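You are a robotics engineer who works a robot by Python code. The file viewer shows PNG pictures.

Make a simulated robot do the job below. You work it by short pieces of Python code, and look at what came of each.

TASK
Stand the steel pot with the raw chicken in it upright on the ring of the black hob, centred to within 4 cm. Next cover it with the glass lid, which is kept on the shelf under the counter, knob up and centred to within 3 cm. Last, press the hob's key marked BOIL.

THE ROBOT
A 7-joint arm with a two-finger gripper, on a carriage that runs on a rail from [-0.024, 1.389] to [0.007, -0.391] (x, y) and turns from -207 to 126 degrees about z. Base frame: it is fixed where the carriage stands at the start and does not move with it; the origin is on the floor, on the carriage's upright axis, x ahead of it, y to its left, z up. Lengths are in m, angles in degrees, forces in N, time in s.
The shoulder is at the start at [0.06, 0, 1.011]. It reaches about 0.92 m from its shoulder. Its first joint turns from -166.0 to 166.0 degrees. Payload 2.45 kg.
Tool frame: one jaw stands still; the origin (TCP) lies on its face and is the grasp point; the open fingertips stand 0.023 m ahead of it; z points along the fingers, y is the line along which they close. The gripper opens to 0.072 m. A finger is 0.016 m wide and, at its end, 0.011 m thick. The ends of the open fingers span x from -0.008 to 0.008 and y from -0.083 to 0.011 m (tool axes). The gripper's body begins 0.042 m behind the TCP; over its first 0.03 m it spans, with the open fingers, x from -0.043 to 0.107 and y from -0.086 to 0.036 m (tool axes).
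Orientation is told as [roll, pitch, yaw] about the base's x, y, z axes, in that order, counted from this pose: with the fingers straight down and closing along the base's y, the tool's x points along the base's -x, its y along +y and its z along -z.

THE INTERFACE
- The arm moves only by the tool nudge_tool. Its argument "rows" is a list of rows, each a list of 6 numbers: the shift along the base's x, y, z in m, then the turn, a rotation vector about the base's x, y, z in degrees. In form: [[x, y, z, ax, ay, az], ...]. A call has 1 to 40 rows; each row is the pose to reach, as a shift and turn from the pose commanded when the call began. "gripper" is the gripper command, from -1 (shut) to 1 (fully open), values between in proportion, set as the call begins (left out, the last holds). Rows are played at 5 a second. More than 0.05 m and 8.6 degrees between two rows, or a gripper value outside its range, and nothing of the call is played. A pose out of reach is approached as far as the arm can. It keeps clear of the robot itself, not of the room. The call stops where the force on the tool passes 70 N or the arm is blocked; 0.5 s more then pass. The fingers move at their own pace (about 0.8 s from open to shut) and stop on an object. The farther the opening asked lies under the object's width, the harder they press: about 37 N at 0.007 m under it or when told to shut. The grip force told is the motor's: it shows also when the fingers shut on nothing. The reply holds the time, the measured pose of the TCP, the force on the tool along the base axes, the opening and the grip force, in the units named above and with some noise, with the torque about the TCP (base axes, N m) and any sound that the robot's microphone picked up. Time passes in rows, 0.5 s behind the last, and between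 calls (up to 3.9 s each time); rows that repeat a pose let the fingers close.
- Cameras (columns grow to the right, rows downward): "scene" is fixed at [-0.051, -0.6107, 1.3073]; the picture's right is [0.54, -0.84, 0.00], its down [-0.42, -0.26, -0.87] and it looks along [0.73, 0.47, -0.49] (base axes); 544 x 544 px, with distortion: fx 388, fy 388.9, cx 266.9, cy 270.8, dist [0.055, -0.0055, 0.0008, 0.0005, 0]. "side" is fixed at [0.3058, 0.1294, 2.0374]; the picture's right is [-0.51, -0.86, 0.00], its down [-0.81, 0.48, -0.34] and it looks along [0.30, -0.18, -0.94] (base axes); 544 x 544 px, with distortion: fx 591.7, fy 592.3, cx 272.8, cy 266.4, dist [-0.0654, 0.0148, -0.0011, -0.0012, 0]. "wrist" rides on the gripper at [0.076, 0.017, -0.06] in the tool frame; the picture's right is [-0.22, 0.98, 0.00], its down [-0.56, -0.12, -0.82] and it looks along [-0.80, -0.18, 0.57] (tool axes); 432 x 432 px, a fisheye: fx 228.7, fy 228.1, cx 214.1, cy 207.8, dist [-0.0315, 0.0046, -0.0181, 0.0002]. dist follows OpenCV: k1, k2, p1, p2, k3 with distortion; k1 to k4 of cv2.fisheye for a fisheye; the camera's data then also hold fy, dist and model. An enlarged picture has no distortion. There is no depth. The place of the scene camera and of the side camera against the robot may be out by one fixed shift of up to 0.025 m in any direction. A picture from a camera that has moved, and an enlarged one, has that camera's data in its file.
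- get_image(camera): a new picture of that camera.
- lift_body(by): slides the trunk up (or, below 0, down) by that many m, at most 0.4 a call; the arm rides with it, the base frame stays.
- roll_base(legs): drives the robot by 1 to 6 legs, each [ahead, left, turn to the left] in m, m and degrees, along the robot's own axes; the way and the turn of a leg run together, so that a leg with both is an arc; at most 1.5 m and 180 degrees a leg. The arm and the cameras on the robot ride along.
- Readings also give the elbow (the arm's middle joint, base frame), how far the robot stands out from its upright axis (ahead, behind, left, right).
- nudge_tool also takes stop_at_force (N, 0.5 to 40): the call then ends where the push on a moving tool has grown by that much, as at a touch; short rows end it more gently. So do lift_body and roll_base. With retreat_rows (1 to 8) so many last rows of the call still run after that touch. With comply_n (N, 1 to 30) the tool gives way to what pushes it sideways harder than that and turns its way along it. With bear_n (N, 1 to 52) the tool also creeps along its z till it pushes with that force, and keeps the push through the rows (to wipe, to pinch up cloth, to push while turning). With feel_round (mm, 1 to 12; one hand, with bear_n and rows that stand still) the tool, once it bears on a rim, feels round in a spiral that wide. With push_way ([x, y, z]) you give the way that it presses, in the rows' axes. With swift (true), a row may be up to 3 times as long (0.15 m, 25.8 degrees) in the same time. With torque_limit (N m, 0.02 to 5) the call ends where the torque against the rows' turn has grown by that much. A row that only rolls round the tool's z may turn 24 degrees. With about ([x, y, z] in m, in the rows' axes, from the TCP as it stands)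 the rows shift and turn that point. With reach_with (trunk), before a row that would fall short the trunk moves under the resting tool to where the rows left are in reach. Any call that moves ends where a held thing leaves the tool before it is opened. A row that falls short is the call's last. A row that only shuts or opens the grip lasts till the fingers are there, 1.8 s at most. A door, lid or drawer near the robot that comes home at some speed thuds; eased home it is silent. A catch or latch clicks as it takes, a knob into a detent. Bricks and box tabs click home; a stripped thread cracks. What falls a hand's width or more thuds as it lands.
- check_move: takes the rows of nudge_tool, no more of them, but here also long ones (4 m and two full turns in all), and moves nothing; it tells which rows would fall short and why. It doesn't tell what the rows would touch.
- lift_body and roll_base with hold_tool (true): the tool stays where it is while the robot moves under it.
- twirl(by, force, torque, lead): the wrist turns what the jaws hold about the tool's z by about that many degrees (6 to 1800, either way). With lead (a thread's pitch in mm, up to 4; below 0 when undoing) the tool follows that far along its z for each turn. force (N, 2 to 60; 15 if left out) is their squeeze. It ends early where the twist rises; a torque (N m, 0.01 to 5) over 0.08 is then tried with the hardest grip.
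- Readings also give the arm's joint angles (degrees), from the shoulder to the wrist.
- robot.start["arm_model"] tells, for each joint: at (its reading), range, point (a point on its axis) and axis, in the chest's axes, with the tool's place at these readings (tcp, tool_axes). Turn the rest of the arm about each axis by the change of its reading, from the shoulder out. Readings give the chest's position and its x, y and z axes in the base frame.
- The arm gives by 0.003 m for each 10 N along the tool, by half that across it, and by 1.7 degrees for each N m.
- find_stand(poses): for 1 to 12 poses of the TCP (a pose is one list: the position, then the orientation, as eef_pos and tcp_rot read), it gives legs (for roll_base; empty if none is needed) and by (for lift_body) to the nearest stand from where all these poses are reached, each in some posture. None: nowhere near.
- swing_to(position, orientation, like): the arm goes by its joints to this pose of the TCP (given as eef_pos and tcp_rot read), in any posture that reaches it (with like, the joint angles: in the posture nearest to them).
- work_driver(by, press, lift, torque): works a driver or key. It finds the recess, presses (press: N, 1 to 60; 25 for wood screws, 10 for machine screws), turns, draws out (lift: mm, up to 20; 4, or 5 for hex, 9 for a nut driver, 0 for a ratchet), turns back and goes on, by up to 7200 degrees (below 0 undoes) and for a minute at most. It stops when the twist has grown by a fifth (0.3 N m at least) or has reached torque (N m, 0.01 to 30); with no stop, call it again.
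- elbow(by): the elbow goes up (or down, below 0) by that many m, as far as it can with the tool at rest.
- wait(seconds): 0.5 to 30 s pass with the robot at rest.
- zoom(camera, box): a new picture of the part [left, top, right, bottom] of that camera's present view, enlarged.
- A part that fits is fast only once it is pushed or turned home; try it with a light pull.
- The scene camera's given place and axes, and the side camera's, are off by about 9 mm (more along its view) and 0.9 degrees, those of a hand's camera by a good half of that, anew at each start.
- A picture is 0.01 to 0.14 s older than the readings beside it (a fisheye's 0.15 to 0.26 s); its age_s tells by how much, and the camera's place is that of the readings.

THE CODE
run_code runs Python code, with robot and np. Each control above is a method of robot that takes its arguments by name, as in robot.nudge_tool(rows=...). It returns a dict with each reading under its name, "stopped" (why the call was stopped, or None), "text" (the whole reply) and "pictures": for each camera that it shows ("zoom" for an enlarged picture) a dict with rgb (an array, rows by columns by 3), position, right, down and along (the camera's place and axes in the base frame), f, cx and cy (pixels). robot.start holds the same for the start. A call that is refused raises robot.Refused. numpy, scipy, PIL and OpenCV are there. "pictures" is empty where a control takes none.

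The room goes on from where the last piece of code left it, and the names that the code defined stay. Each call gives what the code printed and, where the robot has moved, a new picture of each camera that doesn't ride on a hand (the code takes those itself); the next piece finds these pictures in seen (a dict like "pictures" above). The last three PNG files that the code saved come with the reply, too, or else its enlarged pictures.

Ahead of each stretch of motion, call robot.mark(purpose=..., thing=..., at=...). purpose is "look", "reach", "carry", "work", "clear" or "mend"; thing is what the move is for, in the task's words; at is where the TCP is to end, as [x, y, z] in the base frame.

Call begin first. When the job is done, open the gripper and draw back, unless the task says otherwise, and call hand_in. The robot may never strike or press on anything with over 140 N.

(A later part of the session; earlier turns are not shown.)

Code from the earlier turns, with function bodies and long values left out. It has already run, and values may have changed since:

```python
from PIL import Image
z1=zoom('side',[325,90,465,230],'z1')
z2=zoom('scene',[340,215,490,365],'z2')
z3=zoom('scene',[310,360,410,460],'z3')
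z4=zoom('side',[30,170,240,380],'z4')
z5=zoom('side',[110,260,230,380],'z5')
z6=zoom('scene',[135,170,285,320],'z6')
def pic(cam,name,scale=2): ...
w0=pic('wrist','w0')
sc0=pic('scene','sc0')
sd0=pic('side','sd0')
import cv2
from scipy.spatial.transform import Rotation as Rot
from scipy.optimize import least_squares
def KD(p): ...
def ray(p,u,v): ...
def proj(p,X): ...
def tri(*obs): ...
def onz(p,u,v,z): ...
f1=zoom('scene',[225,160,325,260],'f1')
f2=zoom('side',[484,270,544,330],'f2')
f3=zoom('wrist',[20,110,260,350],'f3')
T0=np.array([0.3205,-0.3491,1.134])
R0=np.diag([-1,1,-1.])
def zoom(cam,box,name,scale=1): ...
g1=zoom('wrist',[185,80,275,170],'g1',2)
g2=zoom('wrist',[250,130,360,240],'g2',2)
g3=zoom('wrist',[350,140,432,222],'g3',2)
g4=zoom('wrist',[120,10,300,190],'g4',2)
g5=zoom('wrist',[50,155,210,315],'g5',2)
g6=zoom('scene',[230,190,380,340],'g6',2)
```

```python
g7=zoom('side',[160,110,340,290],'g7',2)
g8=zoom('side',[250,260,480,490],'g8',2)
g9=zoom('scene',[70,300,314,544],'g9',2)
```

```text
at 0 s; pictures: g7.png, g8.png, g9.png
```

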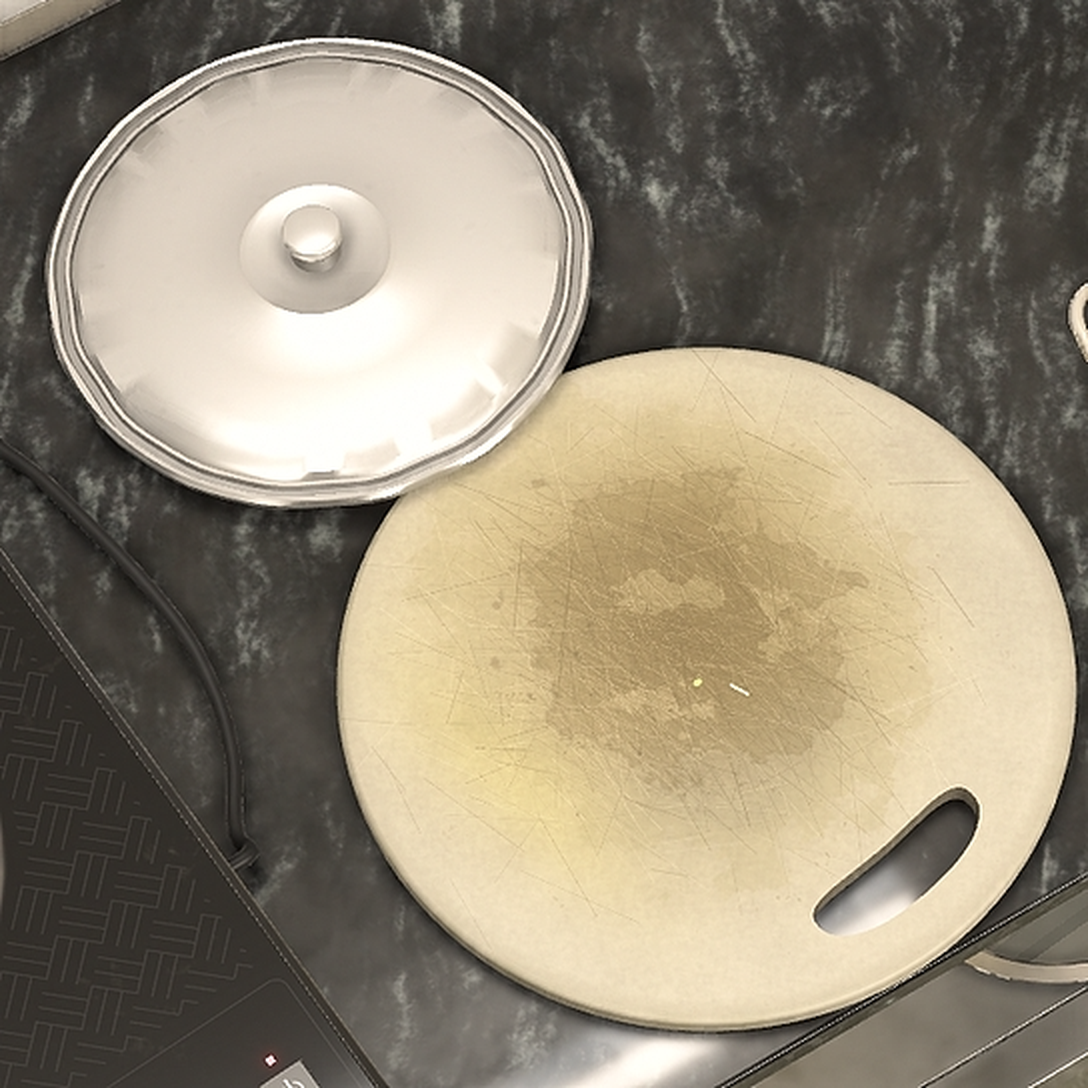

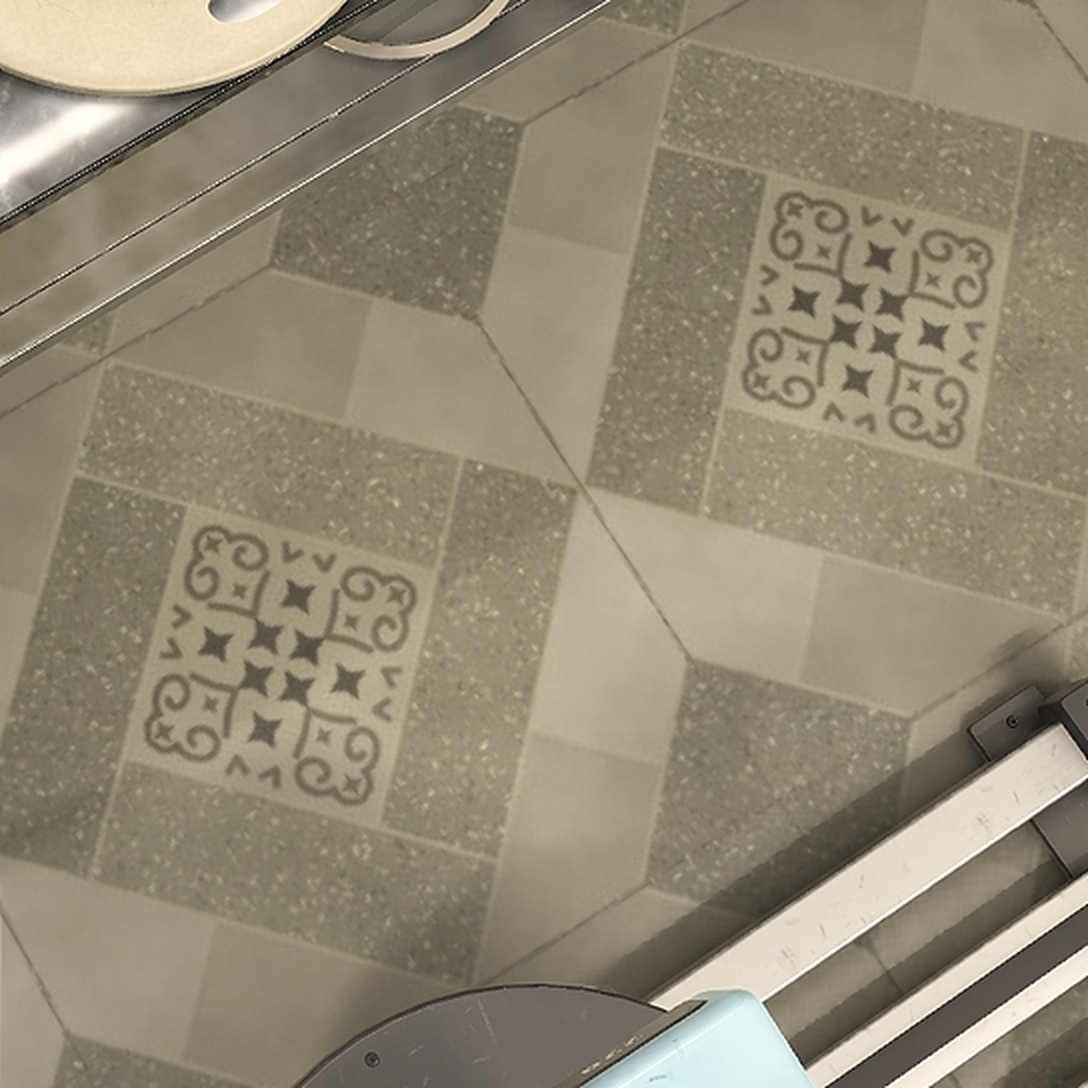

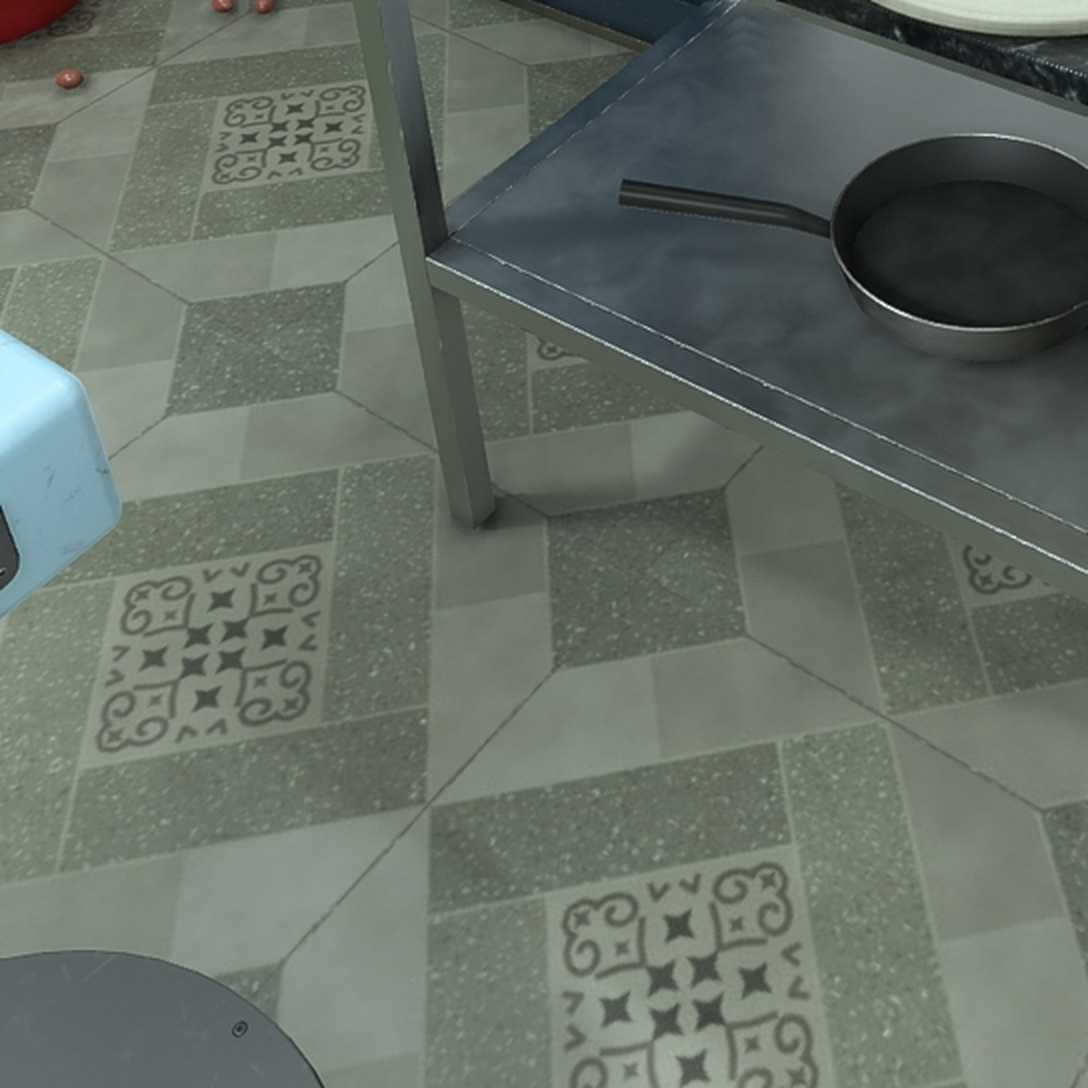

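```python
def h(u,v): return ((u+.5)/2-.5,(v+.5)/2-.5)
for p in [z1,z4,z5,f2,g7,g8,sd0]: p['cam']='side'
for p in [z2,z3,z6,f1,g6,g9,sc0]: p['cam']='scene'
for p in [w0,f3,g1,g2,g3,g4,g5]: p['cam']='wrist'
def adj(p,x):
    i={'scene':3,'side':9,'wrist':15}[p['cam']]
    q=dict(p); M=np.stack([p['right'],p['down'],p['along']],1)
    M2=M@Rot.from_rotvec(x[i+3:i+6]).as_matrix()
    q['right'],q['down'],q['along']=M2.T
    q['position']=np.array(p['position'])+M@x[i:i+3]+(x[:3] if p['cam']!='wrist' else 0)
    return q
PTS={
'hob':([(z4,235,221.5),(z6,306,187),(g3,*h(300,594))],None),
'boil':([(z5,62,395),(z6,87,241),(g3,*h(709,361))],None),
'plus':([(z5,331,216),(z6,231,273),(g3,*h(357,426))],None),
'timer':([(z5,122,355),(z6,119,246.5),(g3,*h(625,377))],None),
'led':([(z5,429,116),(z6,309,283),(g3,*h(206,467))],None),
'cg':([(g6,*h(498,601)),(g7,*h(697,683)),(g2,*h(370,473))],None),
'cw':([(g6,*h(513.5,621)),(g7,*h(739,689)),(g2,*h(346,462))],None),
'sk':([(g6,*h(682,309)),(g7,*h(312,231)),(g2,*h(395,749))],None),
'tA':([(g8,*h(281,663)),(g9,*h(686,995)),(g4,*h(671,197))],0),
'tB':([(g8,*h(868,318)),(g4,*h(280,313))],0),
'tC':([(g9,*h(214,648)),(sd0,*h(345,963))],0),
'd1':([(g8,*h(480,320)),(g4,*h(485,396))],0),
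'd2':([(g8,*h(271,266)),(g4,*h(565,464)),(g9,*h(1042,810))],0),
'knob':([(z3,271,218),(g1,*h(423,489))],None),
'vent':([(z3,237,180),(g1,*h(498,515))],None),
'rivL':([(z1,188,356),(z2,115,207)],None),
'rivR':([(z1,349,143),(z2,415,228),(g5,*h(756,359))],None),
'screw':([(g8,*h(372,1059)),(g9,*h(239,1028))],None),
}
FIX=[(f1,131,386,T0+R0@[0.008,0,0.023]),(f1,167,364,T0+R0@[-0.008,0,0.023]),(f1,409,456,T0+R0@[0.008,-0.0723,0.023]),
(f2,265,404,T0+R0@[0,0.011,0.022]),
(g1,*h(207,623),T0+R0@[0.008,0,0.023]),(g5,*h(268,116),T0+R0@[0.008,-0.0723,0.023]),(g5,*h(352,186),T0+R0@[-0.008,-0.0723,0.023])]
def bundle():
    names=list(PTS)
    X0=np.concatenate([tri(*PTS[n][0])[0] for n in names])
    sig=np.array([.012]*3+[.005,.005,.008]+[.01]*3+[.005,.005,.008]+[.01]*3+[.003,.003,.004]+[.006]*3)
    def res(x):
        r=list(x[:21]/sig)
        for i,n in enumerate(names):
            X=x[21+3*i:24+3*i]
            for p,u,v in PTS[n][0]:
                o,d=ray(adj(p,x),u,v); L=np.linalg.norm(X-o)
                r+=list(np.cross(X-o,d)/(0.0005+0.001*L))
            if PTS[n][1] is not None: r.append((X[2]-PTS[n][1])/0.002)
        for p,u,v,X in FIX:
            o,d=ray(adj(p,x),u,v); r+=list(np.cross(X-o,d)/0.001)
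        return np.array(r)
    sol=least_squares(res,np.r_[np.zeros(21),X0],loss='soft_l1')
    x=sol.x; print('cost',sol.cost); print(x[:21].reshape(-1,3))
    cov=np.linalg.inv(sol.jac.T@sol.jac); sd=np.sqrt(np.diag(cov))
    for i,n in enumerate(names): print(n,x[21+3*i:24+3*i],sd[21+3*i:24+3*i],tri(*[(adj(p,x),u,v) for p,u,v in PTS[n][0]])[1])
    return x[:21]
CAL=bundle()
A=lambda p: adj(p,CAL)
```

```text
cost 8.934513314702874
[[-0.002  -0.0014  0.0004]
 [ 0.0003  0.002  -0.0026]
 [ 0.0055 -0.0095  0.0075]
 [-0.0013 -0.0008 -0.0027]
 [-0.0028 -0.0001  0.0016]
 [ 0.0022 -0.0003  0.0138]
 [-0.0013 -0.0015 -0.0037]]
hob [0.884  0.1833 0.8149] [0.0046 0.0044 0.0037] [0.0, 0.0006, 0.0006]
boil [0.692  0.2668 0.8149] [0.0043 0.0043 0.0034] [0.0004, 0.0007, 0.0005]
plus [0.7054 0.1178 0.8154] [0.0039 0.0038 0.0031] [0.0005, 0.0005, 0.0001]
timer [0.6955 0.2337 0.8153] [0.0042 0.0042 0.0033] [0.0006, 0.0006, 0.0001]
led [0.7262 0.0535 0.8139] [0.0037 0.0036 0.003 ] [0.0003, 0.0002, 0.0001]
cg [ 0.7957 -0.1681  0.764 ] [0.0037 0.0033 0.0031] [0.0002, 0.0004, 0.0006]
cw [ 0.7848 -0.1805  0.7642] [0.0037 0.0032 0.0031] [0.0001, 0.0001, 0.0002]
sk [ 1.0371 -0.1302  0.7883] [0.0047 0.0041 0.0039] [0.0001, 0.0, 0.0001]
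tA [ 0.4547 -0.1071  0.    ] [0.0057 0.005  0.0019] [0.0013, 0.001, 0.0023]
tB [ 0.447  -0.628  -0.0001] [0.0053 0.0052 0.002 ] [0.0, 0.0]
tC [ 0.4664  0.416  -0.0003] [0.0071 0.0067 0.002 ] [0.0009, 0.0009]
d1 [ 0.5985 -0.3697  0.0004] [0.0056 0.0052 0.002 ] [0.0001, 0.0001]
d2 [ 0.7145 -0.2583  0.0003] [0.0059 0.0052 0.002 ] [0.0008, 0.001, 0.0005]
knob [ 0.8051 -0.3853  0.3822] [0.0071 0.004  0.0079] [0.0001, 0.0001]
vent [ 0.8506 -0.3502  0.3514] [0.0078 0.0043 0.0086] [0.0001, 0.0001]
rivL [ 0.7326 -0.3876  0.8615] [0.0032 0.0026 0.0028] [0.0001, 0.0001]
rivR [ 0.8038 -0.5535  0.8613] [0.0036 0.0028 0.003 ] [0.0002, 0.0002, 0.0001]
screw [0.2071 0.0002 0.2514] [0.0048 0.0046 0.0053] [0.0007, 0.0007]
at 0 s; pictures: none, as the robot has not moved
```

```python
def fitcircle(obs,x0):
    def res(x):
        return [np.linalg.norm(onz(A(p),u,v,x[2])[:2]-x[:2])-x[3] for p,u,v in obs]
    s=least_squares(res,x0); return s.x,np.round(s.fun,4)
rim=[(z1,*q) for q in [(115,222),(265,90),(439,238),(290,373),(160,127),(385,133),(400,331),(170,330)]]+[(z2,*q) for q in [(113,174),(220,121),(438,217),(330,271),(220,259),(350,142)]]
print('pot rim',fitcircle(rim,[.77,-.47,.87,.095]))
lid=[(z3,*q) for q in [(96,255),(232,144),(439,300),(295,416),(380,195),(150,165)]]+[(g1,*h(*q)) for q in [(240,430),(425,261),(602,420),(420,596)]]+[(g8,*h(*q)) for q in [(400,58),(325,44),(480,32)]]
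print('lid rim',fitcircle(lid,[.8,-.38,.34,.095]))
# handles
print('L handle near corner',tri((A(z1),120,381),(A(z2),50,175)))
print('L handle far corner',tri((A(z1),53,270),(A(z2),92,131)))
print('R handle near corner',tri((A(z1),490,205),(A(z2),483,296)))
print('R handle far corner',tri((A(z1),415,102),(A(z2),508,238)))
print('table corner',tri((A(sd0),*h(194,794)),(A(z6),0,311)))
# edges: line on plane from 2 cams
def line2(o1,o2):
    def pl(o):
        p,a,b=o; c,d1=ray(A(p),*a); _,d2=ray(A(p),*b); n=np.cross(d1,d2); n/=np.linalg.norm(n); return n,n@c
    n1,c1=pl(o1);n2,c2=pl(o2)
    return [np.linalg.solve(np.array([n1,n2,[0,1,0]]),[c1,c2,y]) for y in (-0.6,-0.385,0,0.3)]
print('counter edge',line2((g6,h(0,704),h(1088,1065)),(sd0,h(194,794),h(1070,281))))
print('shelf edge',line2((sc0,h(335,709),h(1043,1061)),(g8,h(0,365),h(610,0))))
print('shelf inner',line2((z3,(0,302),(520,543)),(g8,h(0,314),h(525,0))))
print('shelf edge w',line2((g1,h(0,300),h(864,94)),(g8,h(0,365),h(610,0))))
print('shelf inner w',line2((g1,h(0,359),h(864,158)),(g8,h(0,314),h(525,0))))
```

```text
pot rim (array([ 0.769 , -0.4715,  0.8814,  0.0958]), array([-0.0004, -0.0003, -0.0008, -0.    , -0.0005, -0.0006, -0.0005, -0.0005, -0.0011,  0.0011, -0.0001, -0.0002,  0.0026,  0.0013]))
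lid rim (array([ 0.8072, -0.3857,  0.3386,  0.0962]), array([-0.0009,  0.0004, -0.0009,  0.0007,  0.0002, -0.0001, -0.0011,  0.0009, -0.0008,  0.0011, -0.0005,  0.0004,  0.0006]))
L handle near corner (array([ 0.7364, -0.3412,  0.8698]), [0.0004, 0.0004])
L handle far corner (array([ 0.8148, -0.3438,  0.8711]), [0.0032, 0.0032])
R handle near corner (array([ 0.7232, -0.599 ,  0.8698]), [0.003, 0.003])
R handle far corner (array([ 0.8049, -0.6028,  0.868 ]), [0.0016, 0.0016])
table corner (array([0.657 , 0.3705, 0.7318]), [0.0091, 0.0091])
counter edge [array([ 0.6573, -0.6   ,  0.7517]), array([ 0.6545, -0.385 ,  0.7512]), array([0.6494, 0.    , 0.7502]), array([0.6455, 0.3   , 0.7495])]
shelf edge [array([ 0.6901, -0.6   ,  0.328 ]), array([ 0.6861, -0.385 ,  0.3306]), array([0.6788, 0.    , 0.3352]), array([0.6732, 0.3   , 0.3389])]
shelf inner [array([ 0.7198, -0.6   ,  0.3299]), array([ 0.7155, -0.385 ,  0.3306]), array([0.708 , 0.    , 0.3319]), array([0.7021, 0.3   , 0.3329])]
shelf edge w [array([ 0.6892, -0.6   ,  0.3322]), array([ 0.6856, -0.385 ,  0.3327]), array([0.6792, 0.    , 0.3337]), array([0.6742, 0.3   , 0.3344])]
shelf inner w [array([ 0.7198, -0.6   ,  0.3297]), array([ 0.7154, -0.385 ,  0.3314]), array([0.7073, 0.    , 0.3345]), array([0.7011, 0.3   , 0.3369])]
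at 0 s; pictures: none, as the robot has not moved
```

```python
wat=[(z1,*q) for q in [(252,163),(160,191),(330,185),(397,290),(378,228)]]+[(z2,*q) for q in [(165,220),(215,213),(300,228),(365,258)]]
print('water',fitcircle(wat,[.77,-.47,.82,.09]))
inn=[(z1,*q) for q in [(126,222),(265,99),(429,238),(290,362)]]+[(z2,*q) for q in [(122,174),(220,126),(428,217),(330,264)]]
print('inner rim',fitcircle(inn,[.77,-.47,.88,.09]))
print('wing tip',tri((A(z1),180,200),(A(z2),262,232)))
k1=zoom('scene',[343,388,375,420],'k1')
k2=zoom('scene',[345,240,395,290],'k2')
k3=zoom('scene',[120,240,260,380],'k3')
am=robot.start['arm_model']
AT=np.array(am['at']);PT=np.array(am['point']);AX=np.array(am['axis']);RG=np.array(am['range'])
def fk(q,chest=np.zeros(3),head=0):
    R=Rot.from_euler('z',head,degrees=True).as_matrix();t=np.array(chest,float);pts=[]
    for i in range(7):
        pts.append(R@PT[i]+t)
        Ri=Rot.from_rotvec(AX[i]/np.linalg.norm(AX[i])*np.radians(q[i]-AT[i])).as_matrix()
        t=t+R@(PT[i]-Ri@PT[i]);R=R@Ri
    return R@np.array(am['tcp'])+t,R@np.array(am['tool_axes']).T,np.array(pts)
for q in ([0]*7,[0,60,0,50,0,70,0]):
    print(q,*fk(q),sep='\n')
print([(e,round(np.linalg.norm(fk([0,0,0,e,0,0,0])[2][5]-PT[1]),4)) for e in (2,10,15,20,30,40,50,60,90,120,147)])
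```

```text
water (array([ 0.769 , -0.4718,  0.8137,  0.0879]), array([ 0.0002, -0.0004,  0.0006, -0.001 ,  0.001 , -0.0003,  0.0015, -0.0014, -0.0003]))
inner rim (array([ 0.7691, -0.4717,  0.8816,  0.0891]), array([ 0.    , -0.0003, -0.0002, -0.    ,  0.0004, -0.0002,  0.0008, -0.0004]))
wing tip (array([ 0.8413, -0.4622,  0.8135]), [0.0036, 0.0036])
[0, 0, 0, 0, 0, 0, 0]
[ 0.06   -0.      0.9116]
[[ 1.     -0.0001  0.0001]
 [ 0.0001  1.     -0.    ]
 [-0.0001  0.      1.    ]]
[[ 0.06    0.     -0.1684]
 [ 0.06    0.      0.    ]
 [ 0.0599  0.      0.1218]
 [ 0.0983  0.      0.4059]
 [ 0.06   -0.      0.5096]
 [ 0.06   -0.      0.73  ]
 [ 0.0601 -0.      0.8   ]]
[0, 60, 0, 50, 0, 70, 0]
[ 0.7842  0.0517 -0.0754]
[[-0.8816  0.4286  0.1976]
 [ 0.47    0.8355  0.2849]
 [-0.043   0.344  -0.938 ]]
[[ 0.06    0.     -0.1684]
 [ 0.06    0.      0.    ]
 [ 0.1654  0.      0.0609]
 [ 0.4307  0.0001  0.1698]
 [ 0.5412  0.      0.1703]
 [ 0.7483  0.      0.0949]
 [ 0.7621  0.02    0.0292]]
[(2, np.float64(0.7312)), (10, np.float64(0.7339)), (15, np.float64(0.7338)), (20, np.float64(0.7323)), (30, np.float64(0.7252)), (40, np.float64(0.7127)), (50, np.float64(0.6948)), (60, np.float64(0.6717)), (90, np.float64(0.5732)), (120, np.float64(0.437)), (147, np.float64(0.2915))]
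at 0 s; pictures: k1.png, k2.png, k3.png
```

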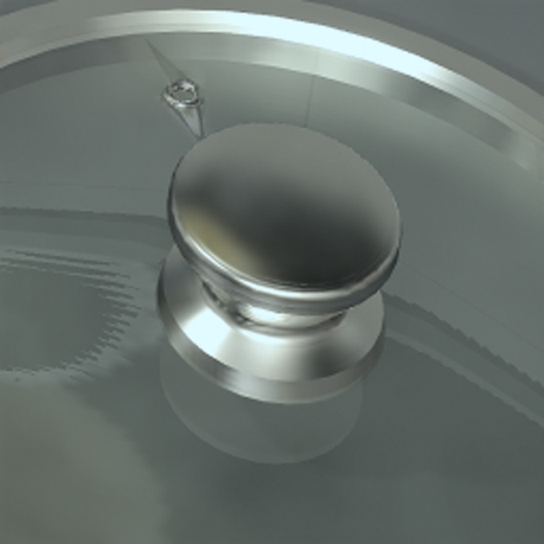

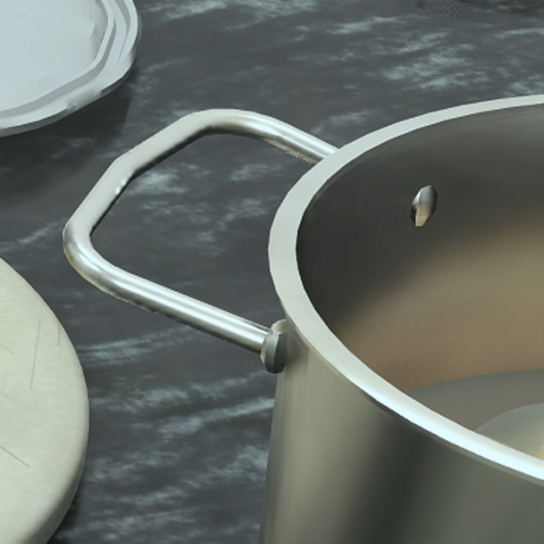

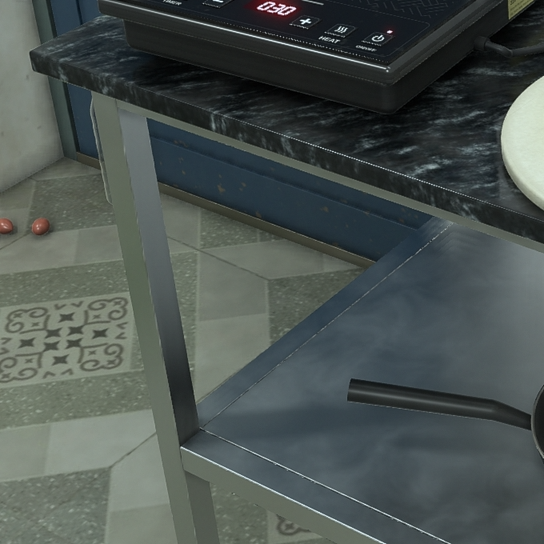

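```python
def onplane(p,u,v,n,X):
    o,d=ray(p,u,v); n=np.array(n,float); return o+d*((np.array(X)-o)@n)/(d@n)
for q in [(131,386),(167,364),(125,153),(160,141)]:
    print('pad',R0.T@(onplane(A(f1),*q,[0,1,0],T0)-T0))
for q in [(268,116),(352,186),(12,562),(165,602)]:
    print('pad mov',R0.T@(onplane(A(g5),*h(*q),[0,1,0],T0+[0,-.0723,0])-T0))
for q in [(290,320),(290,355),(340,335),(180,270)]: print('chicken',onz(A(z1),*q,0.82))
for q in [(167,200),(402,232),(270,123),(300,300)]: print('knob',onz(A(k1),*q,0.379))
print('apron',onplane(A(k3),300,183,[1,0,0],[0.677,0,0]),'top lower edge',onplane(A(k3),300,168,[1,0,0],[0.648,0,0]))
print('pot bottom',onplane(A(z2),220,432,[1,0,0],[0.769-0.091,0,0]))
RD=np.diag([-1,1,-1.])
def Rof(rpy): return Rot.from_euler('xyz',rpy,degrees=True).as_matrix()@RD
def ik(P,R,chest,q0,head=0,w=0.002):
    def res(q):
        p,r,_=fk(q,chest,head)
        return np.r_[(p-P)*100,Rot.from_matrix(r@R.T).as_rotvec()*30,(q-q0)*w]
    s=least_squares(res,np.clip(q0,RG[:,0]+.1,RG[:,1]-.1),bounds=(RG[:,0],RG[:,1]))
    return s.x,np.abs(s.fun[:6]).max(),fk(s.x,chest,head)[2][3]
for yaw in (-90,90):
    print(yaw,ik(np.array([.68,-.4715,.85]),Rof([0,0,yaw]),[0.003,-.2,1.011],np.array([25,60,0,50,-30,80,-30-yaw*1.])))
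    print(robot.check_move(rows=[[0.36,0.08,-0.2,0,0,yaw],[0.36,0.08,-0.285,0,0,yaw]])['text'])
print(robot.find_stand(poses=[[0.795,0.183,0.91,0,0,-90]]))
print(robot.find_stand(poses=[[0.783,0.183,0.91,0,0,-90]]))
print(robot.find_stand(poses=[[0.80,-0.386,0.385,0,-40,0]]))
print(robot.find_stand(poses=[[0.877,0.183,1.0,0,-40,0]]))
print(Rof([0,-40,0]))
```

```text
pad [0.0083 0.     0.0227]
pad [-0.0067  0.      0.0225]
pad [ 0.0073  0.     -0.0325]
pad [-0.0063  0.     -0.0317]
pad mov [ 0.0074 -0.0723  0.023 ]
pad mov [-0.0067 -0.0723  0.0237]
pad mov [ 0.0074 -0.0723 -0.0306]
pad mov [-0.0073 -0.0723 -0.0303]
chicken [ 0.7364 -0.4731  0.82  ]
chicken [ 0.7166 -0.4593  0.82  ]
chicken [ 0.7123 -0.4934  0.82  ]
chicken [ 0.7995 -0.4348  0.82  ]
Traceback (most recent call last):
  File "code12", line 9, in <module>
    for q in [(167,200),(402,232),(270,123),(300,300)]: print('knob',onz(A(k1),*q,0.379))
                                                                         ~^^^^
  File "code9", line 57, in <lambda>
    A=lambda p: adj(p,CAL)
                ~~~^^^^^^^
  File "code9", line 7, in adj
    i={'scene':3,'side':9,'wrist':15}[p['cam']]
                                      ~^^^^^^^
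KeyError: 'cam'
at 0 s; pictures: none, as the robot has not moved
```

```python
def zoom(cam,box,name,scale=1):
    p=robot.zoom(camera=cam,box=[int(b) for b in box])['pictures']['zoom']; p['cam']=cam
    im=Image.fromarray(p['rgb'])
    if scale!=1: im=im.resize((im.width*scale,im.height*scale),Image.LANCZOS)
    im.save(name+'.png'); return p
def pic(cam,name,scale=2):
    p=robot.get_image(camera=cam)['pictures'][cam]; p['cam']=cam
    im=Image.fromarray(p['rgb']); im=im.resize((im.width*scale,im.height*scale),Image.LANCZOS); im.save(name+'.png'); return p
for p in (k1,k2,k3): p['cam']='scene'
for q in [(167,200),(402,232),(270,123),(300,300)]: print('knob',onz(A(k1),*q,0.379))
print('apron',onplane(A(k3),300,183,[1,0,0],[0.677,0,0]),'top lower edge',onplane(A(k3),300,168,[1,0,0],[0.648,0,0]))
RD=np.diag([-1,1,-1.])
def Rof(rpy): return Rot.from_euler('xyz',rpy,degrees=True).as_matrix()@RD
def ik(P,R,chest,q0,head=0,w=0.002):
    def res(q):
        p,r,_=fk(q,chest,head)
        return np.r_[(p-P)*100,Rot.from_matrix(r@R.T).as_rotvec()*30,(q-q0)*w]
    s=least_squares(res,np.clip(q0,RG[:,0]+.1,RG[:,1]-.1),bounds=(RG[:,0],RG[:,1]))
    return s.x,np.abs(s.fun[:6]).max(),fk(s.x,chest,head)[2][3]
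for yaw in (-90,90):
    print(yaw,ik(np.array([.68,-.4715,.85]),Rof([0,0,yaw]),[0.003,-.2,1.011],np.array([25,60,0,50,-30,80,-30-yaw*1.])))
    print(robot.check_move(rows=[[0.36,0.08,-0.2,0,0,yaw],[0.36,0.08,-0.285,0,0,yaw]])['text'])
print(robot.find_stand(poses=[[0.795,0.183,0.91,0,0,-90]]))
print(robot.find_stand(poses=[[0.783,0.183,0.91,0,0,-90]]))
print(robot.find_stand(poses=[[0.80,-0.386,0.385,0,-40,0]]))
print(robot.find_stand(poses=[[0.877,0.183,1.0,0,-40,0]]))
print(Rof([0,-40,0]))
```

```text
knob [ 0.7969 -0.3652  0.379 ]
knob [ 0.8133 -0.4063  0.379 ]
knob [ 0.8259 -0.3749  0.379 ]
knob [ 0.7872 -0.3958  0.379 ]
apron [0.677  0.1141 0.688 ] top lower edge [0.648  0.0835 0.7262]
-90 (array([ 27.0789,  62.3914,   7.5994,  58.9446, -26.959 ,  69.4411,  51.3922]), np.float64(0.00022471850216104422), array([ 0.4012, -0.3672,  1.1655]))
every row is in reach
90 (array([  27.0861,   62.4094,    7.5965,   58.9034,  -26.9646,   69.4689, -128.6321]), np.float64(0.00022384335954925733), array([ 0.4013, -0.3672,  1.1654]))
every row is in reach
{'stopped': None, 'text': 'legs: None\nby: None', 'legs': None, 'by': None, 'pictures': {}}
{'stopped': None, 'text': 'legs: None\nby: None', 'legs': None, 'by': None, 'pictures': {}}
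{'stopped': None, 'text': 'legs: [[0.0055, -0.3131, 0.0]]\nby: -0.4', 'legs': [[0.0055, -0.3131, 0.0]], 'by': -0.4, 'pictures': {}}
{'stopped': None, 'text': 'legs: None\nby: None', 'legs': None, 'by': None, 'pictures': {}}
[[-0.766   0.      0.6428]
 [ 0.      1.      0.    ]
 [-0.6428  0.     -0.766 ]]
at 0 s; pictures: scene, side
```

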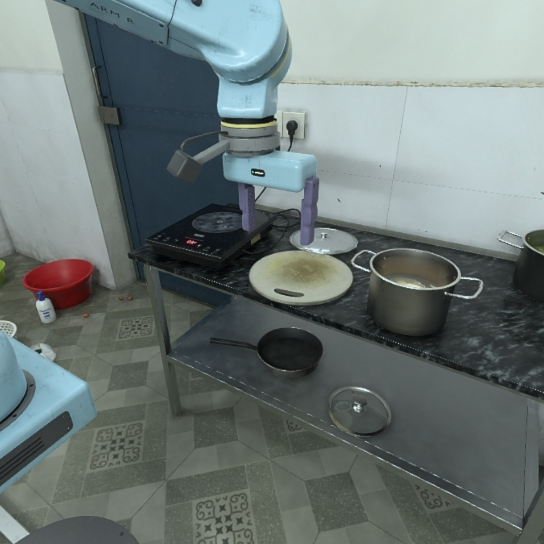

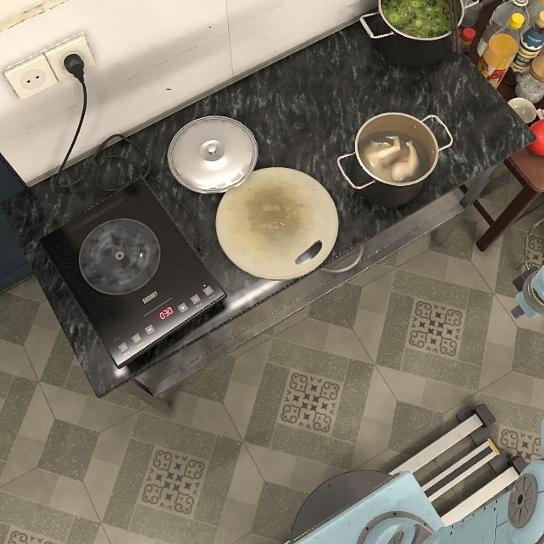

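```python
def rowto(P,R,P0=T0,Rs=RD): return list(np.array(P)-P0)+list(np.degrees(Rot.from_matrix(R@Rs.T).as_rotvec()))
Ry=lambda a: Rot.from_euler('y',a,degrees=True).as_matrix()
for tilt in (0,5,8):
    xs=[.74,.76,.77,.78,.79,.80,.81]
    print('pot tilt',tilt,xs,robot.check_move(rows=[rowto([x,0,0.83],Ry(-tilt)@Rof([0,0,-90])) for x in xs])['text'])
for tilt in (35,40,45,50):
    xs=[.84,.86,.87,.88,.89,.90]
    print('lid tilt',tilt,xs,robot.check_move(rows=[rowto([x,0,0.93],Ry(-tilt)@RD) for x in xs])['text'])
for x in (.74,.75,.76,.77,.78): print(x,robot.find_stand(poses=[[x,0.183,0.91,0,0,-90]])['text'])
for t in (45,50,55,60): print(t,robot.find_stand(poses=[[.877,0.183,1.0,0,-t,0]])['text'])
```

```text
pot tilt 0 [0.74, 0.76, 0.77, 0.78, 0.79, 0.8, 0.81] would fall short: row 6, 7 (row 6: the arm is stretched; short by 0.007 m and 0.0 degrees; no clear posture reaches the last pose from here; it does with the tool turned by [0.0, -30.0, 0.0] degrees about the base axes; with reach_with the robot looks for a place from which the rows are in reach)
pot tilt 5 [0.74, 0.76, 0.77, 0.78, 0.79, 0.8, 0.81] every row is in reach
pot tilt 8 [0.74, 0.76, 0.77, 0.78, 0.79, 0.8, 0.81] every row is in reach
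lid tilt 35 [0.84, 0.86, 0.87, 0.88, 0.89, 0.9] would fall short: row 6 (row 6: the arm is stretched; short by 0.007 m and 0.0 degrees; no clear posture reaches the last pose from here; it does with the tool turned by [0.0, -30.0, 0.0] degrees about the base axes; with reach_with the robot looks for a place from which the rows are in reach)
lid tilt 40 [0.84, 0.86, 0.87, 0.88, 0.89, 0.9] every row is in reach
lid tilt 45 [0.84, 0.86, 0.87, 0.88, 0.89, 0.9] every row is in reach
lid tilt 50 [0.84, 0.86, 0.87, 0.88, 0.89, 0.9] every row is in reach
0.74 legs: [[-0.0016, 0.0895, 0.0]]
by: 0.0
0.75 legs: None
by: None
0.76 legs: None
by: None
0.77 legs: None
by: None
0.78 legs: None
by: None
45 legs: None
by: None
50 legs: [[-0.0016, 0.0895, 0.0]]
by: 0.0
55 legs: [[-0.0016, 0.0895, 0.0]]
by: 0.0
60 legs: [[-0.0016, 0.0895, 0.0]]
by: 0.0
at 0 s; pictures: scene, side
```

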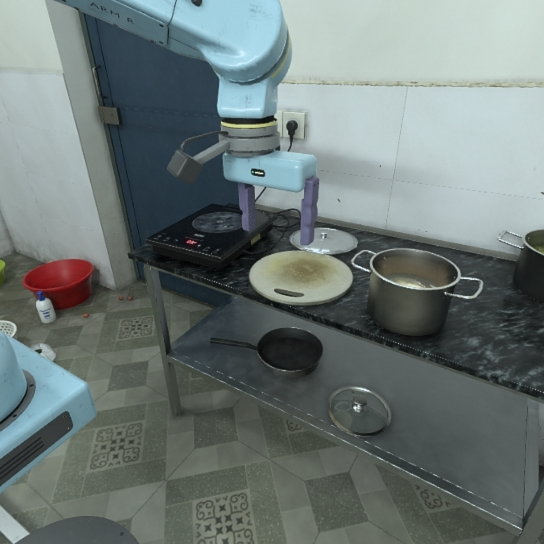

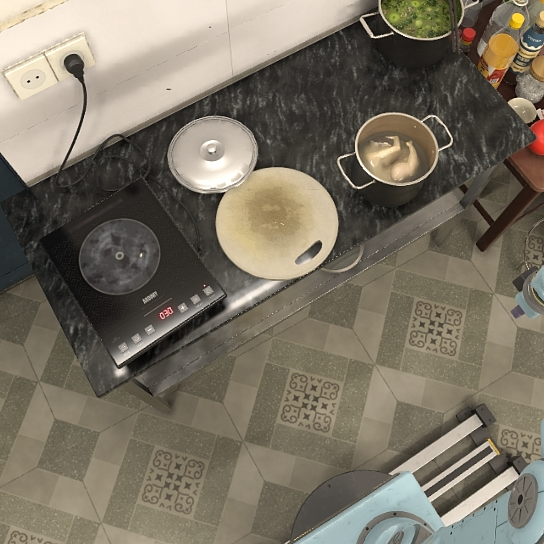

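```python
from scipy.interpolate import BSpline
CP=T0.copy(); CR=RD.copy(); LAST=robot.start
def show(r):
    global LAST; LAST=r
    print({k:r[k] for k in ('stopped','time','eef_pos','tcp_rot','wrist_force','wrist_torque','grip_width','grip_force','joint angles','elbow','chest position','robot x, y, heading') if k in r})
    known=('time','eef_pos','tcp_rot','wrist_force','wrist_torque','grip_width','grip_force','joint angles','elbow','trunk travel','robot x','stands out','chest')
    ex=[l for l in r['text'].split('\n') if not l.startswith(known)]
    if ex: print('  ',ex)
def mkrows(wps,v=0.04,w=7.0,ramp=3,blend=0.04):
    # wps: list of (P,R); corners are rounded, speed ramps up and down
    Q=[np.zeros(6)]+[np.r_[np.array(P)-CP,np.degrees(Rot.from_matrix(R@CR.T).as_rotvec())] for P,R in wps]
    dist=lambda d: max(np.linalg.norm(d[:3])/v,np.linalg.norm(d[3:])/w)
    D=[Q[0]]
    for i in range(1,len(Q)-1):
        a,b,c=Q[i-1:i+2]
        p=b+(a-b)*min(.5,blend/v/dist(a-b)); q=b+(c-b)*min(.5,blend/v/dist(c-b))
        D+=[(1-t)**2*p+2*t*(1-t)*b+t*t*q for t in np.linspace(0,1,15)]
    D=np.array(D+[Q[-1]]); s=np.r_[0,np.cumsum([dist(d)+1e-9 for d in np.diff(D,axis=0)])]
    n=1
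    while True:
        k=np.arange(1,n+1); sp=np.minimum(1,np.minimum(k,n+1-k)/(ramp+1))
        if sp.sum()>=s[-1]: break
        n+=1
    u=np.cumsum(sp)/sp.sum()*s[-1]
    return np.stack([np.interp(u,s,D[:,j]) for j in range(6)],1)
def sync(r):
    global CP,CR; CP=np.array(r['eef_pos']); CR=Rof(r['tcp_rot'])
def go(wps,v=0.04,w=7.0,ramp=3,blend=0.04,hold=0,pre=0,**kw):
    global CP,CR
    rows=mkrows(wps,v,w,ramp,blend).tolist(); rows=[[0]*6]*pre+rows+[rows[-1]]*hold
    r=robot.nudge_tool(rows=rows,**kw); print(len(rows),'rows'); show(r)
    if r['stopped']: sync(r)
    else: CP=np.array(wps[-1][0],float); CR=wps[-1][1]
    return r
RP=Rof([0,0,-90])
robot.mark(purpose='reach',thing='steel pot with the raw chicken',at=[0.680,-0.4715,0.850])
r=robot.roll_base(legs=[[0.0035,-0.2,0]]); show(r); sync(r)
r=go([([0.63,-0.478,1.0],RP),([0.688,-0.4715,0.935],RP)],blend=0.1,gripper=0.1)
w1=pic('wrist','w1'); a1=zoom('scene',[320,190,490,360],'a1',2); a2=zoom('side',[325,90,485,250],'a2',2)
```

```text
{'stopped': None, 'time': 1.9, 'eef_pos': [0.325, -0.5531, 1.1337], 'tcp_rot': [0.1, 0.0, 0.1], 'wrist_force': [0.8, -0.7, -0.4], 'wrist_torque': [0.0, 0.01, -0.01], 'grip_width': 0.0723, 'grip_force': 0.0, 'joint angles': [67.5, 12.3, 17.2, 99.9, -27.0, 81.0, -72.4], 'elbow': [0.1222, -0.3133, 1.3981], 'chest position': [0.0029, -0.2047, 1.0099], 'robot x, y, heading': [0.0037, -0.2049, 0.1]}
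18 rows
{'stopped': None, 'time': 5.9, 'eef_pos': [0.6875, -0.4693, 0.935], 'tcp_rot': [-0.3, -0.1, -89.7], 'wrist_force': [0.9, -0.6, 0.0], 'wrist_torque': [0.0, 0.04, 0.03], 'grip_width': 0.04, 'grip_force': 0.0, 'joint angles': [23.4, 57.5, 1.0, 53.4, -24.6, 82.1, 43.8], 'elbow': [0.3969, -0.3473, 1.1988], 'chest position': [0.0027, -0.2052, 1.0101], 'robot x, y, heading': [0.0043, -0.2031, -0.2]}
   ["joints allow a turn about the tool's z of: [200.0, -230.0]"]
at 6 s; pictures: scene, side, w1.png, a1.png, a2.png
```

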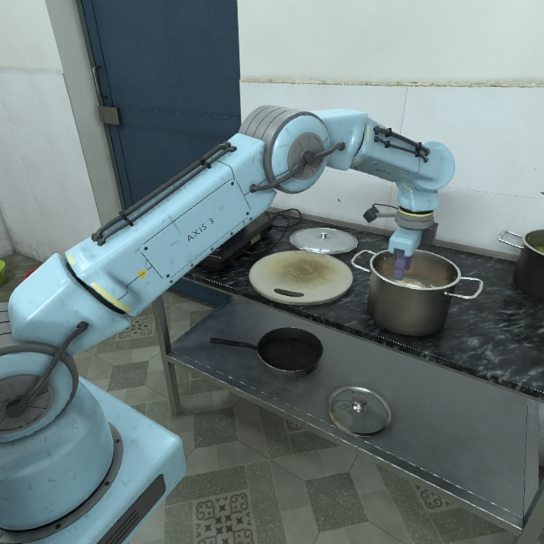

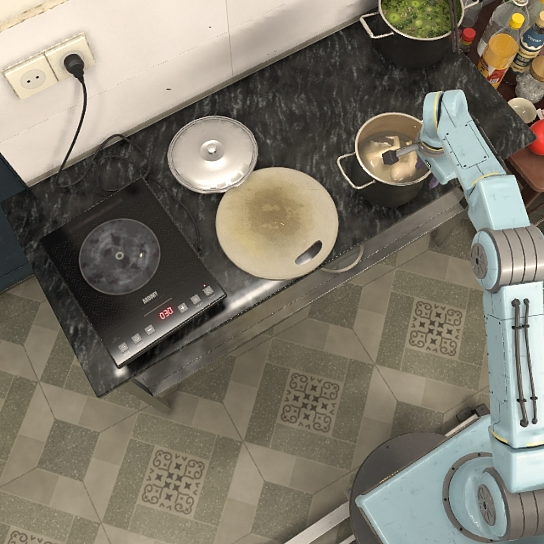

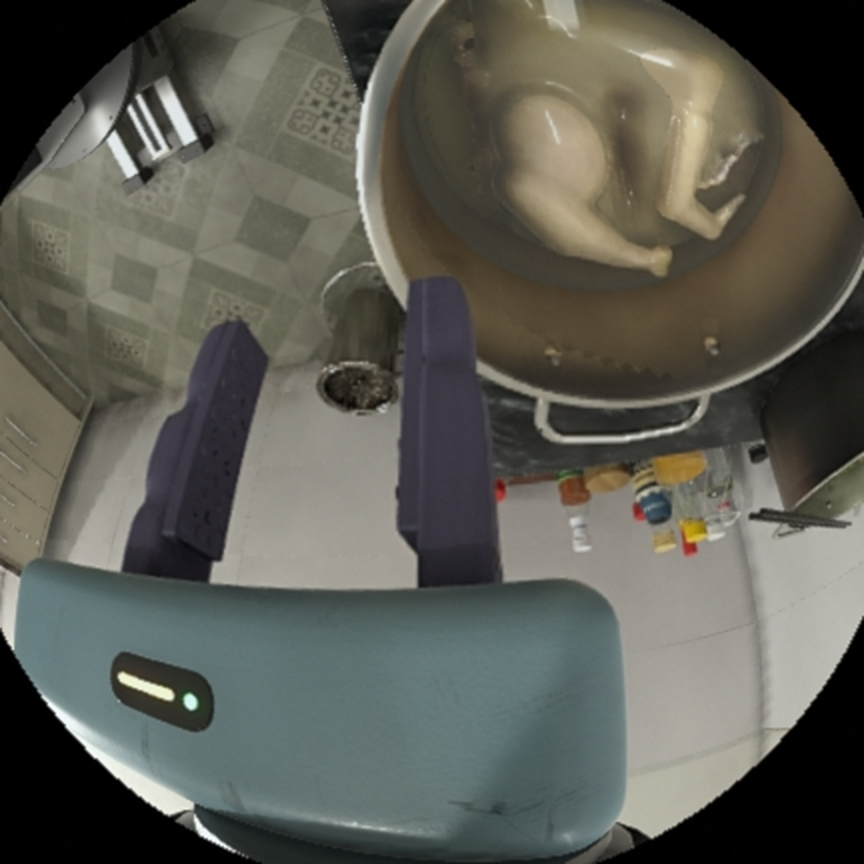

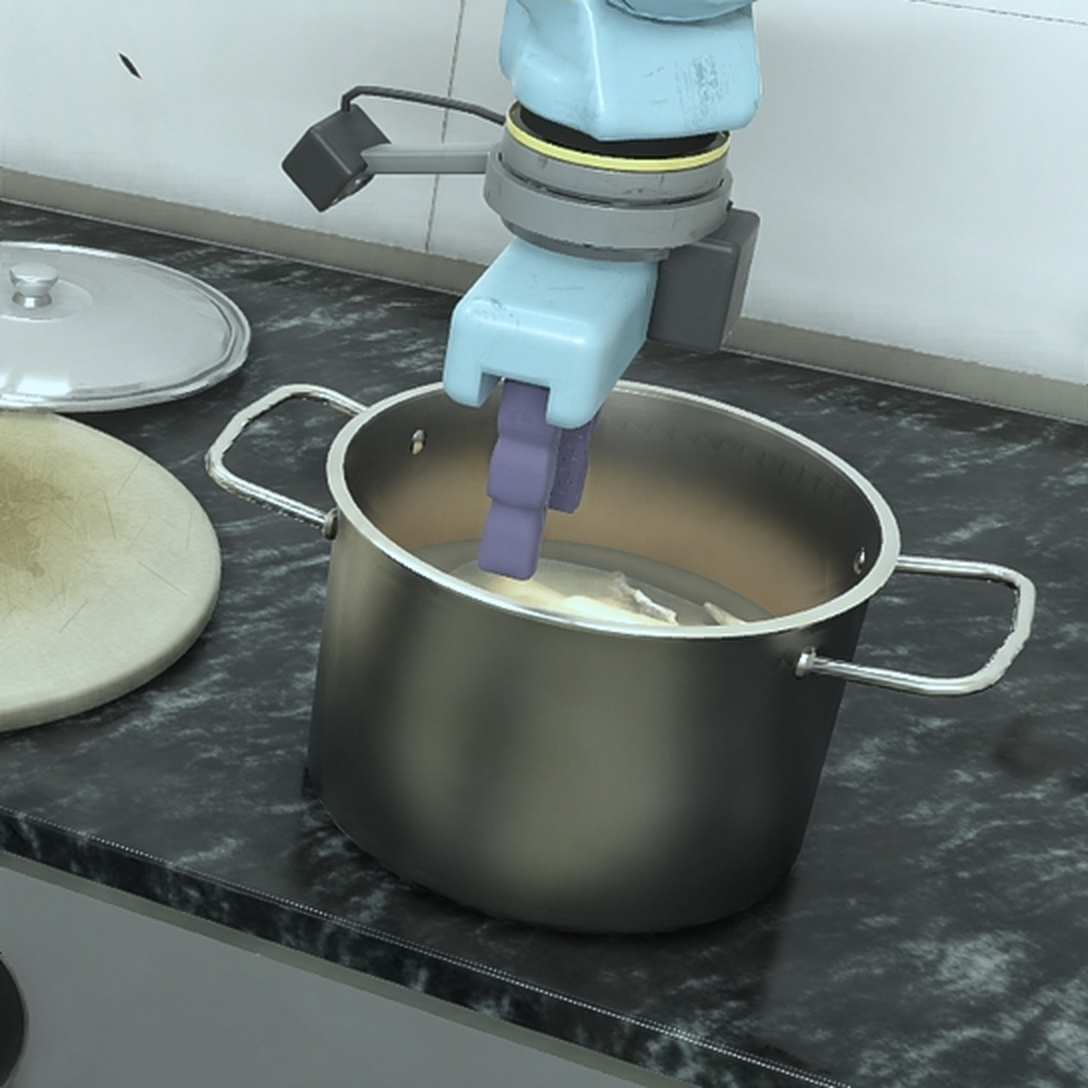

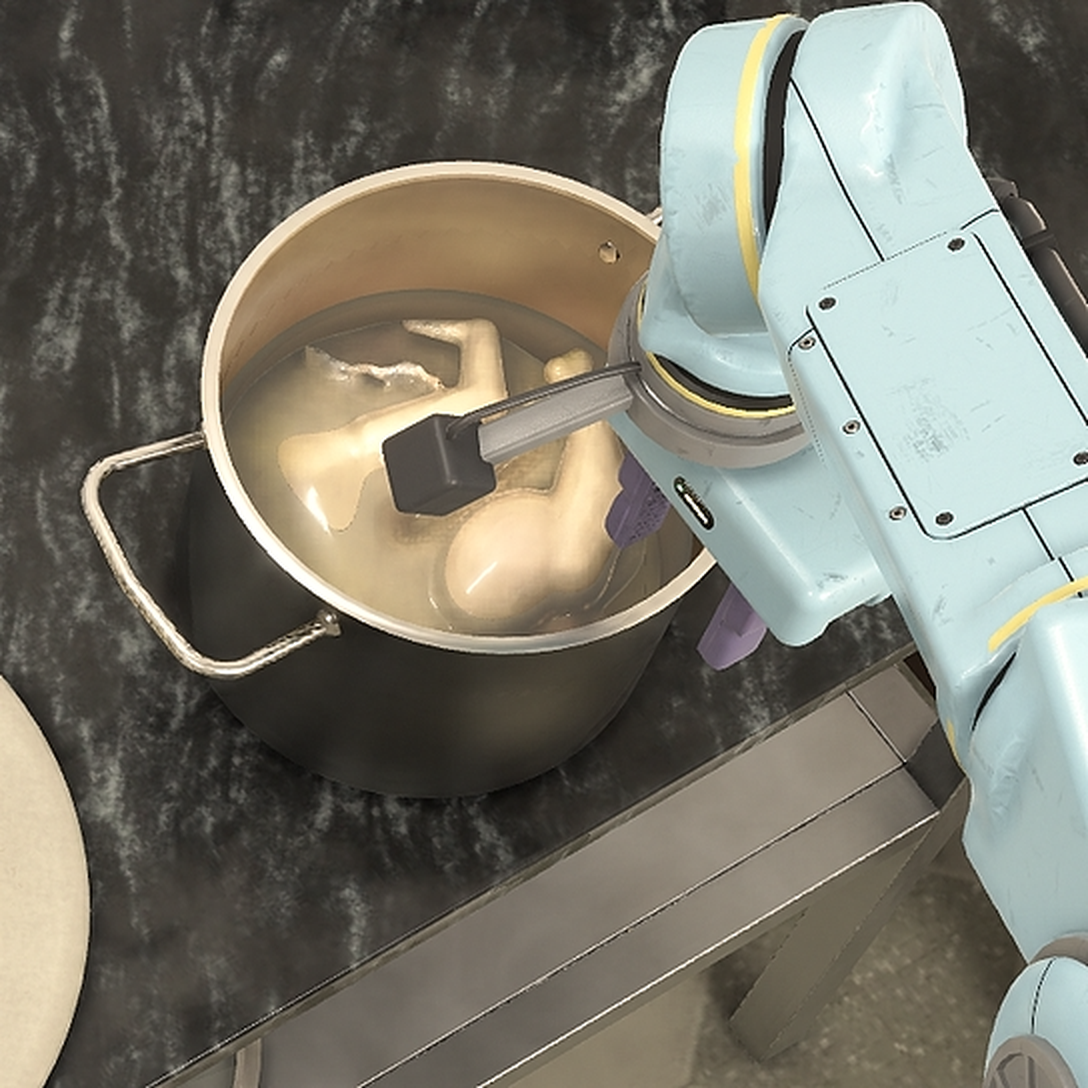

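```python
T1=np.array(LAST['eef_pos']); R1=Rof(LAST['tcp_rot'])
for n,pt in dict(a=[0.008,0,0.023],b=[-0.008,0,0.023],c=[0.008,0.011,0.023],d=[0.008,-0.04,0.023],e=[0.008,-0.051,0.023],f=[-0.008,-0.051,0.023],m=[0,-0.051,0.023]).items():
    X=T1+R1@pt; print(n,pt,proj(A(a1),X)*2+.5,proj(A(a2),X)*2+.5,proj(A(w1),X)*2+.5)
def circ(c,r,n=72): 
    t=np.linspace(0,2*np.pi,n,endpoint=False); return np.array(c)+r*np.stack([np.cos(t),np.sin(t),0*t],1)
def overlay(p,sets,name,scale=2):
    im=cv2.resize(p['rgb'],None,fx=scale,fy=scale,interpolation=cv2.INTER_CUBIC)
    for S,col in zip(sets,[(255,0,0),(0,255,0),(0,120,255),(255,255,0),(255,0,255),(0,255,255)]):
        for u,v in (proj(A(p),S)+.5)*scale-.5:
            if abs(u)<5000 and abs(v)<5000: cv2.circle(im,(int(round(u)),int(round(v))),1,col,-1)
    Image.fromarray(im).save(name+'.png')
overlay(w1,[circ([.769,-.4716,.8815],.0958),circ([.769,-.4716,.8815],.0891),circ([.769,-.4716,.8137],.088)],'o1')
print(tri((A(z1),349,143),(A(z2),415,228),(A(w1),*h(712,346))))
wr=[(w1,*h(*q)) for q in [(357,175),(375,70),(372,255),(500,386),(620,409),(740,385),(820,326),(410,5)]]
print(least_squares(lambda x:[np.linalg.norm(onz(A(p),u,v,x[2])[:2]-x[:2])-.0955 for p,u,v in wr],[.77,-.47,.88]).x)
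print(w1['position'],T1+R1@[0.076,0.017,-0.06])
```

```text
a [0.008, 0, 0.023] [[521.6778 506.858 ]] [[621.7498 554.2123]] [[403.1706 280.1255]]
b [-0.008, 0, 0.023] [[571.8569 519.2965]] [[661.9712 531.7124]] [[420.8849 332.8579]]
c [0.008, 0.011, 0.023] [[531.2018 493.0688]] [[601.8253 528.5837]] [[455.5137 271.2525]]
d [0.008, -0.04, 0.023] [[485.376  559.4168]] [[695.0745 648.5291]] [[239.9359 316.7518]]
e [0.008, -0.051, 0.023] [[474.9069 574.5743]] [[715.4821 674.7793]] [[204.6829 326.5686]]
f [-0.008, -0.051, 0.023] [[527.0911 588.294 ]] [[755.9819 651.7435]] [[235.4637 367.1147]]
m [0, -0.051, 0.023] [[500.8706 581.4004]] [[735.7543 663.2487]] [[220.463  347.5972]]
(array([ 0.8031, -0.5536,  0.8613]), [0.0004, 0.0004, 0.0006])
[ 0.7683 -0.4746  0.8788]
[ 0.706  -0.3935  0.9954] [ 0.7044 -0.3931  0.9948]
at 6 s; pictures: o1.png
```

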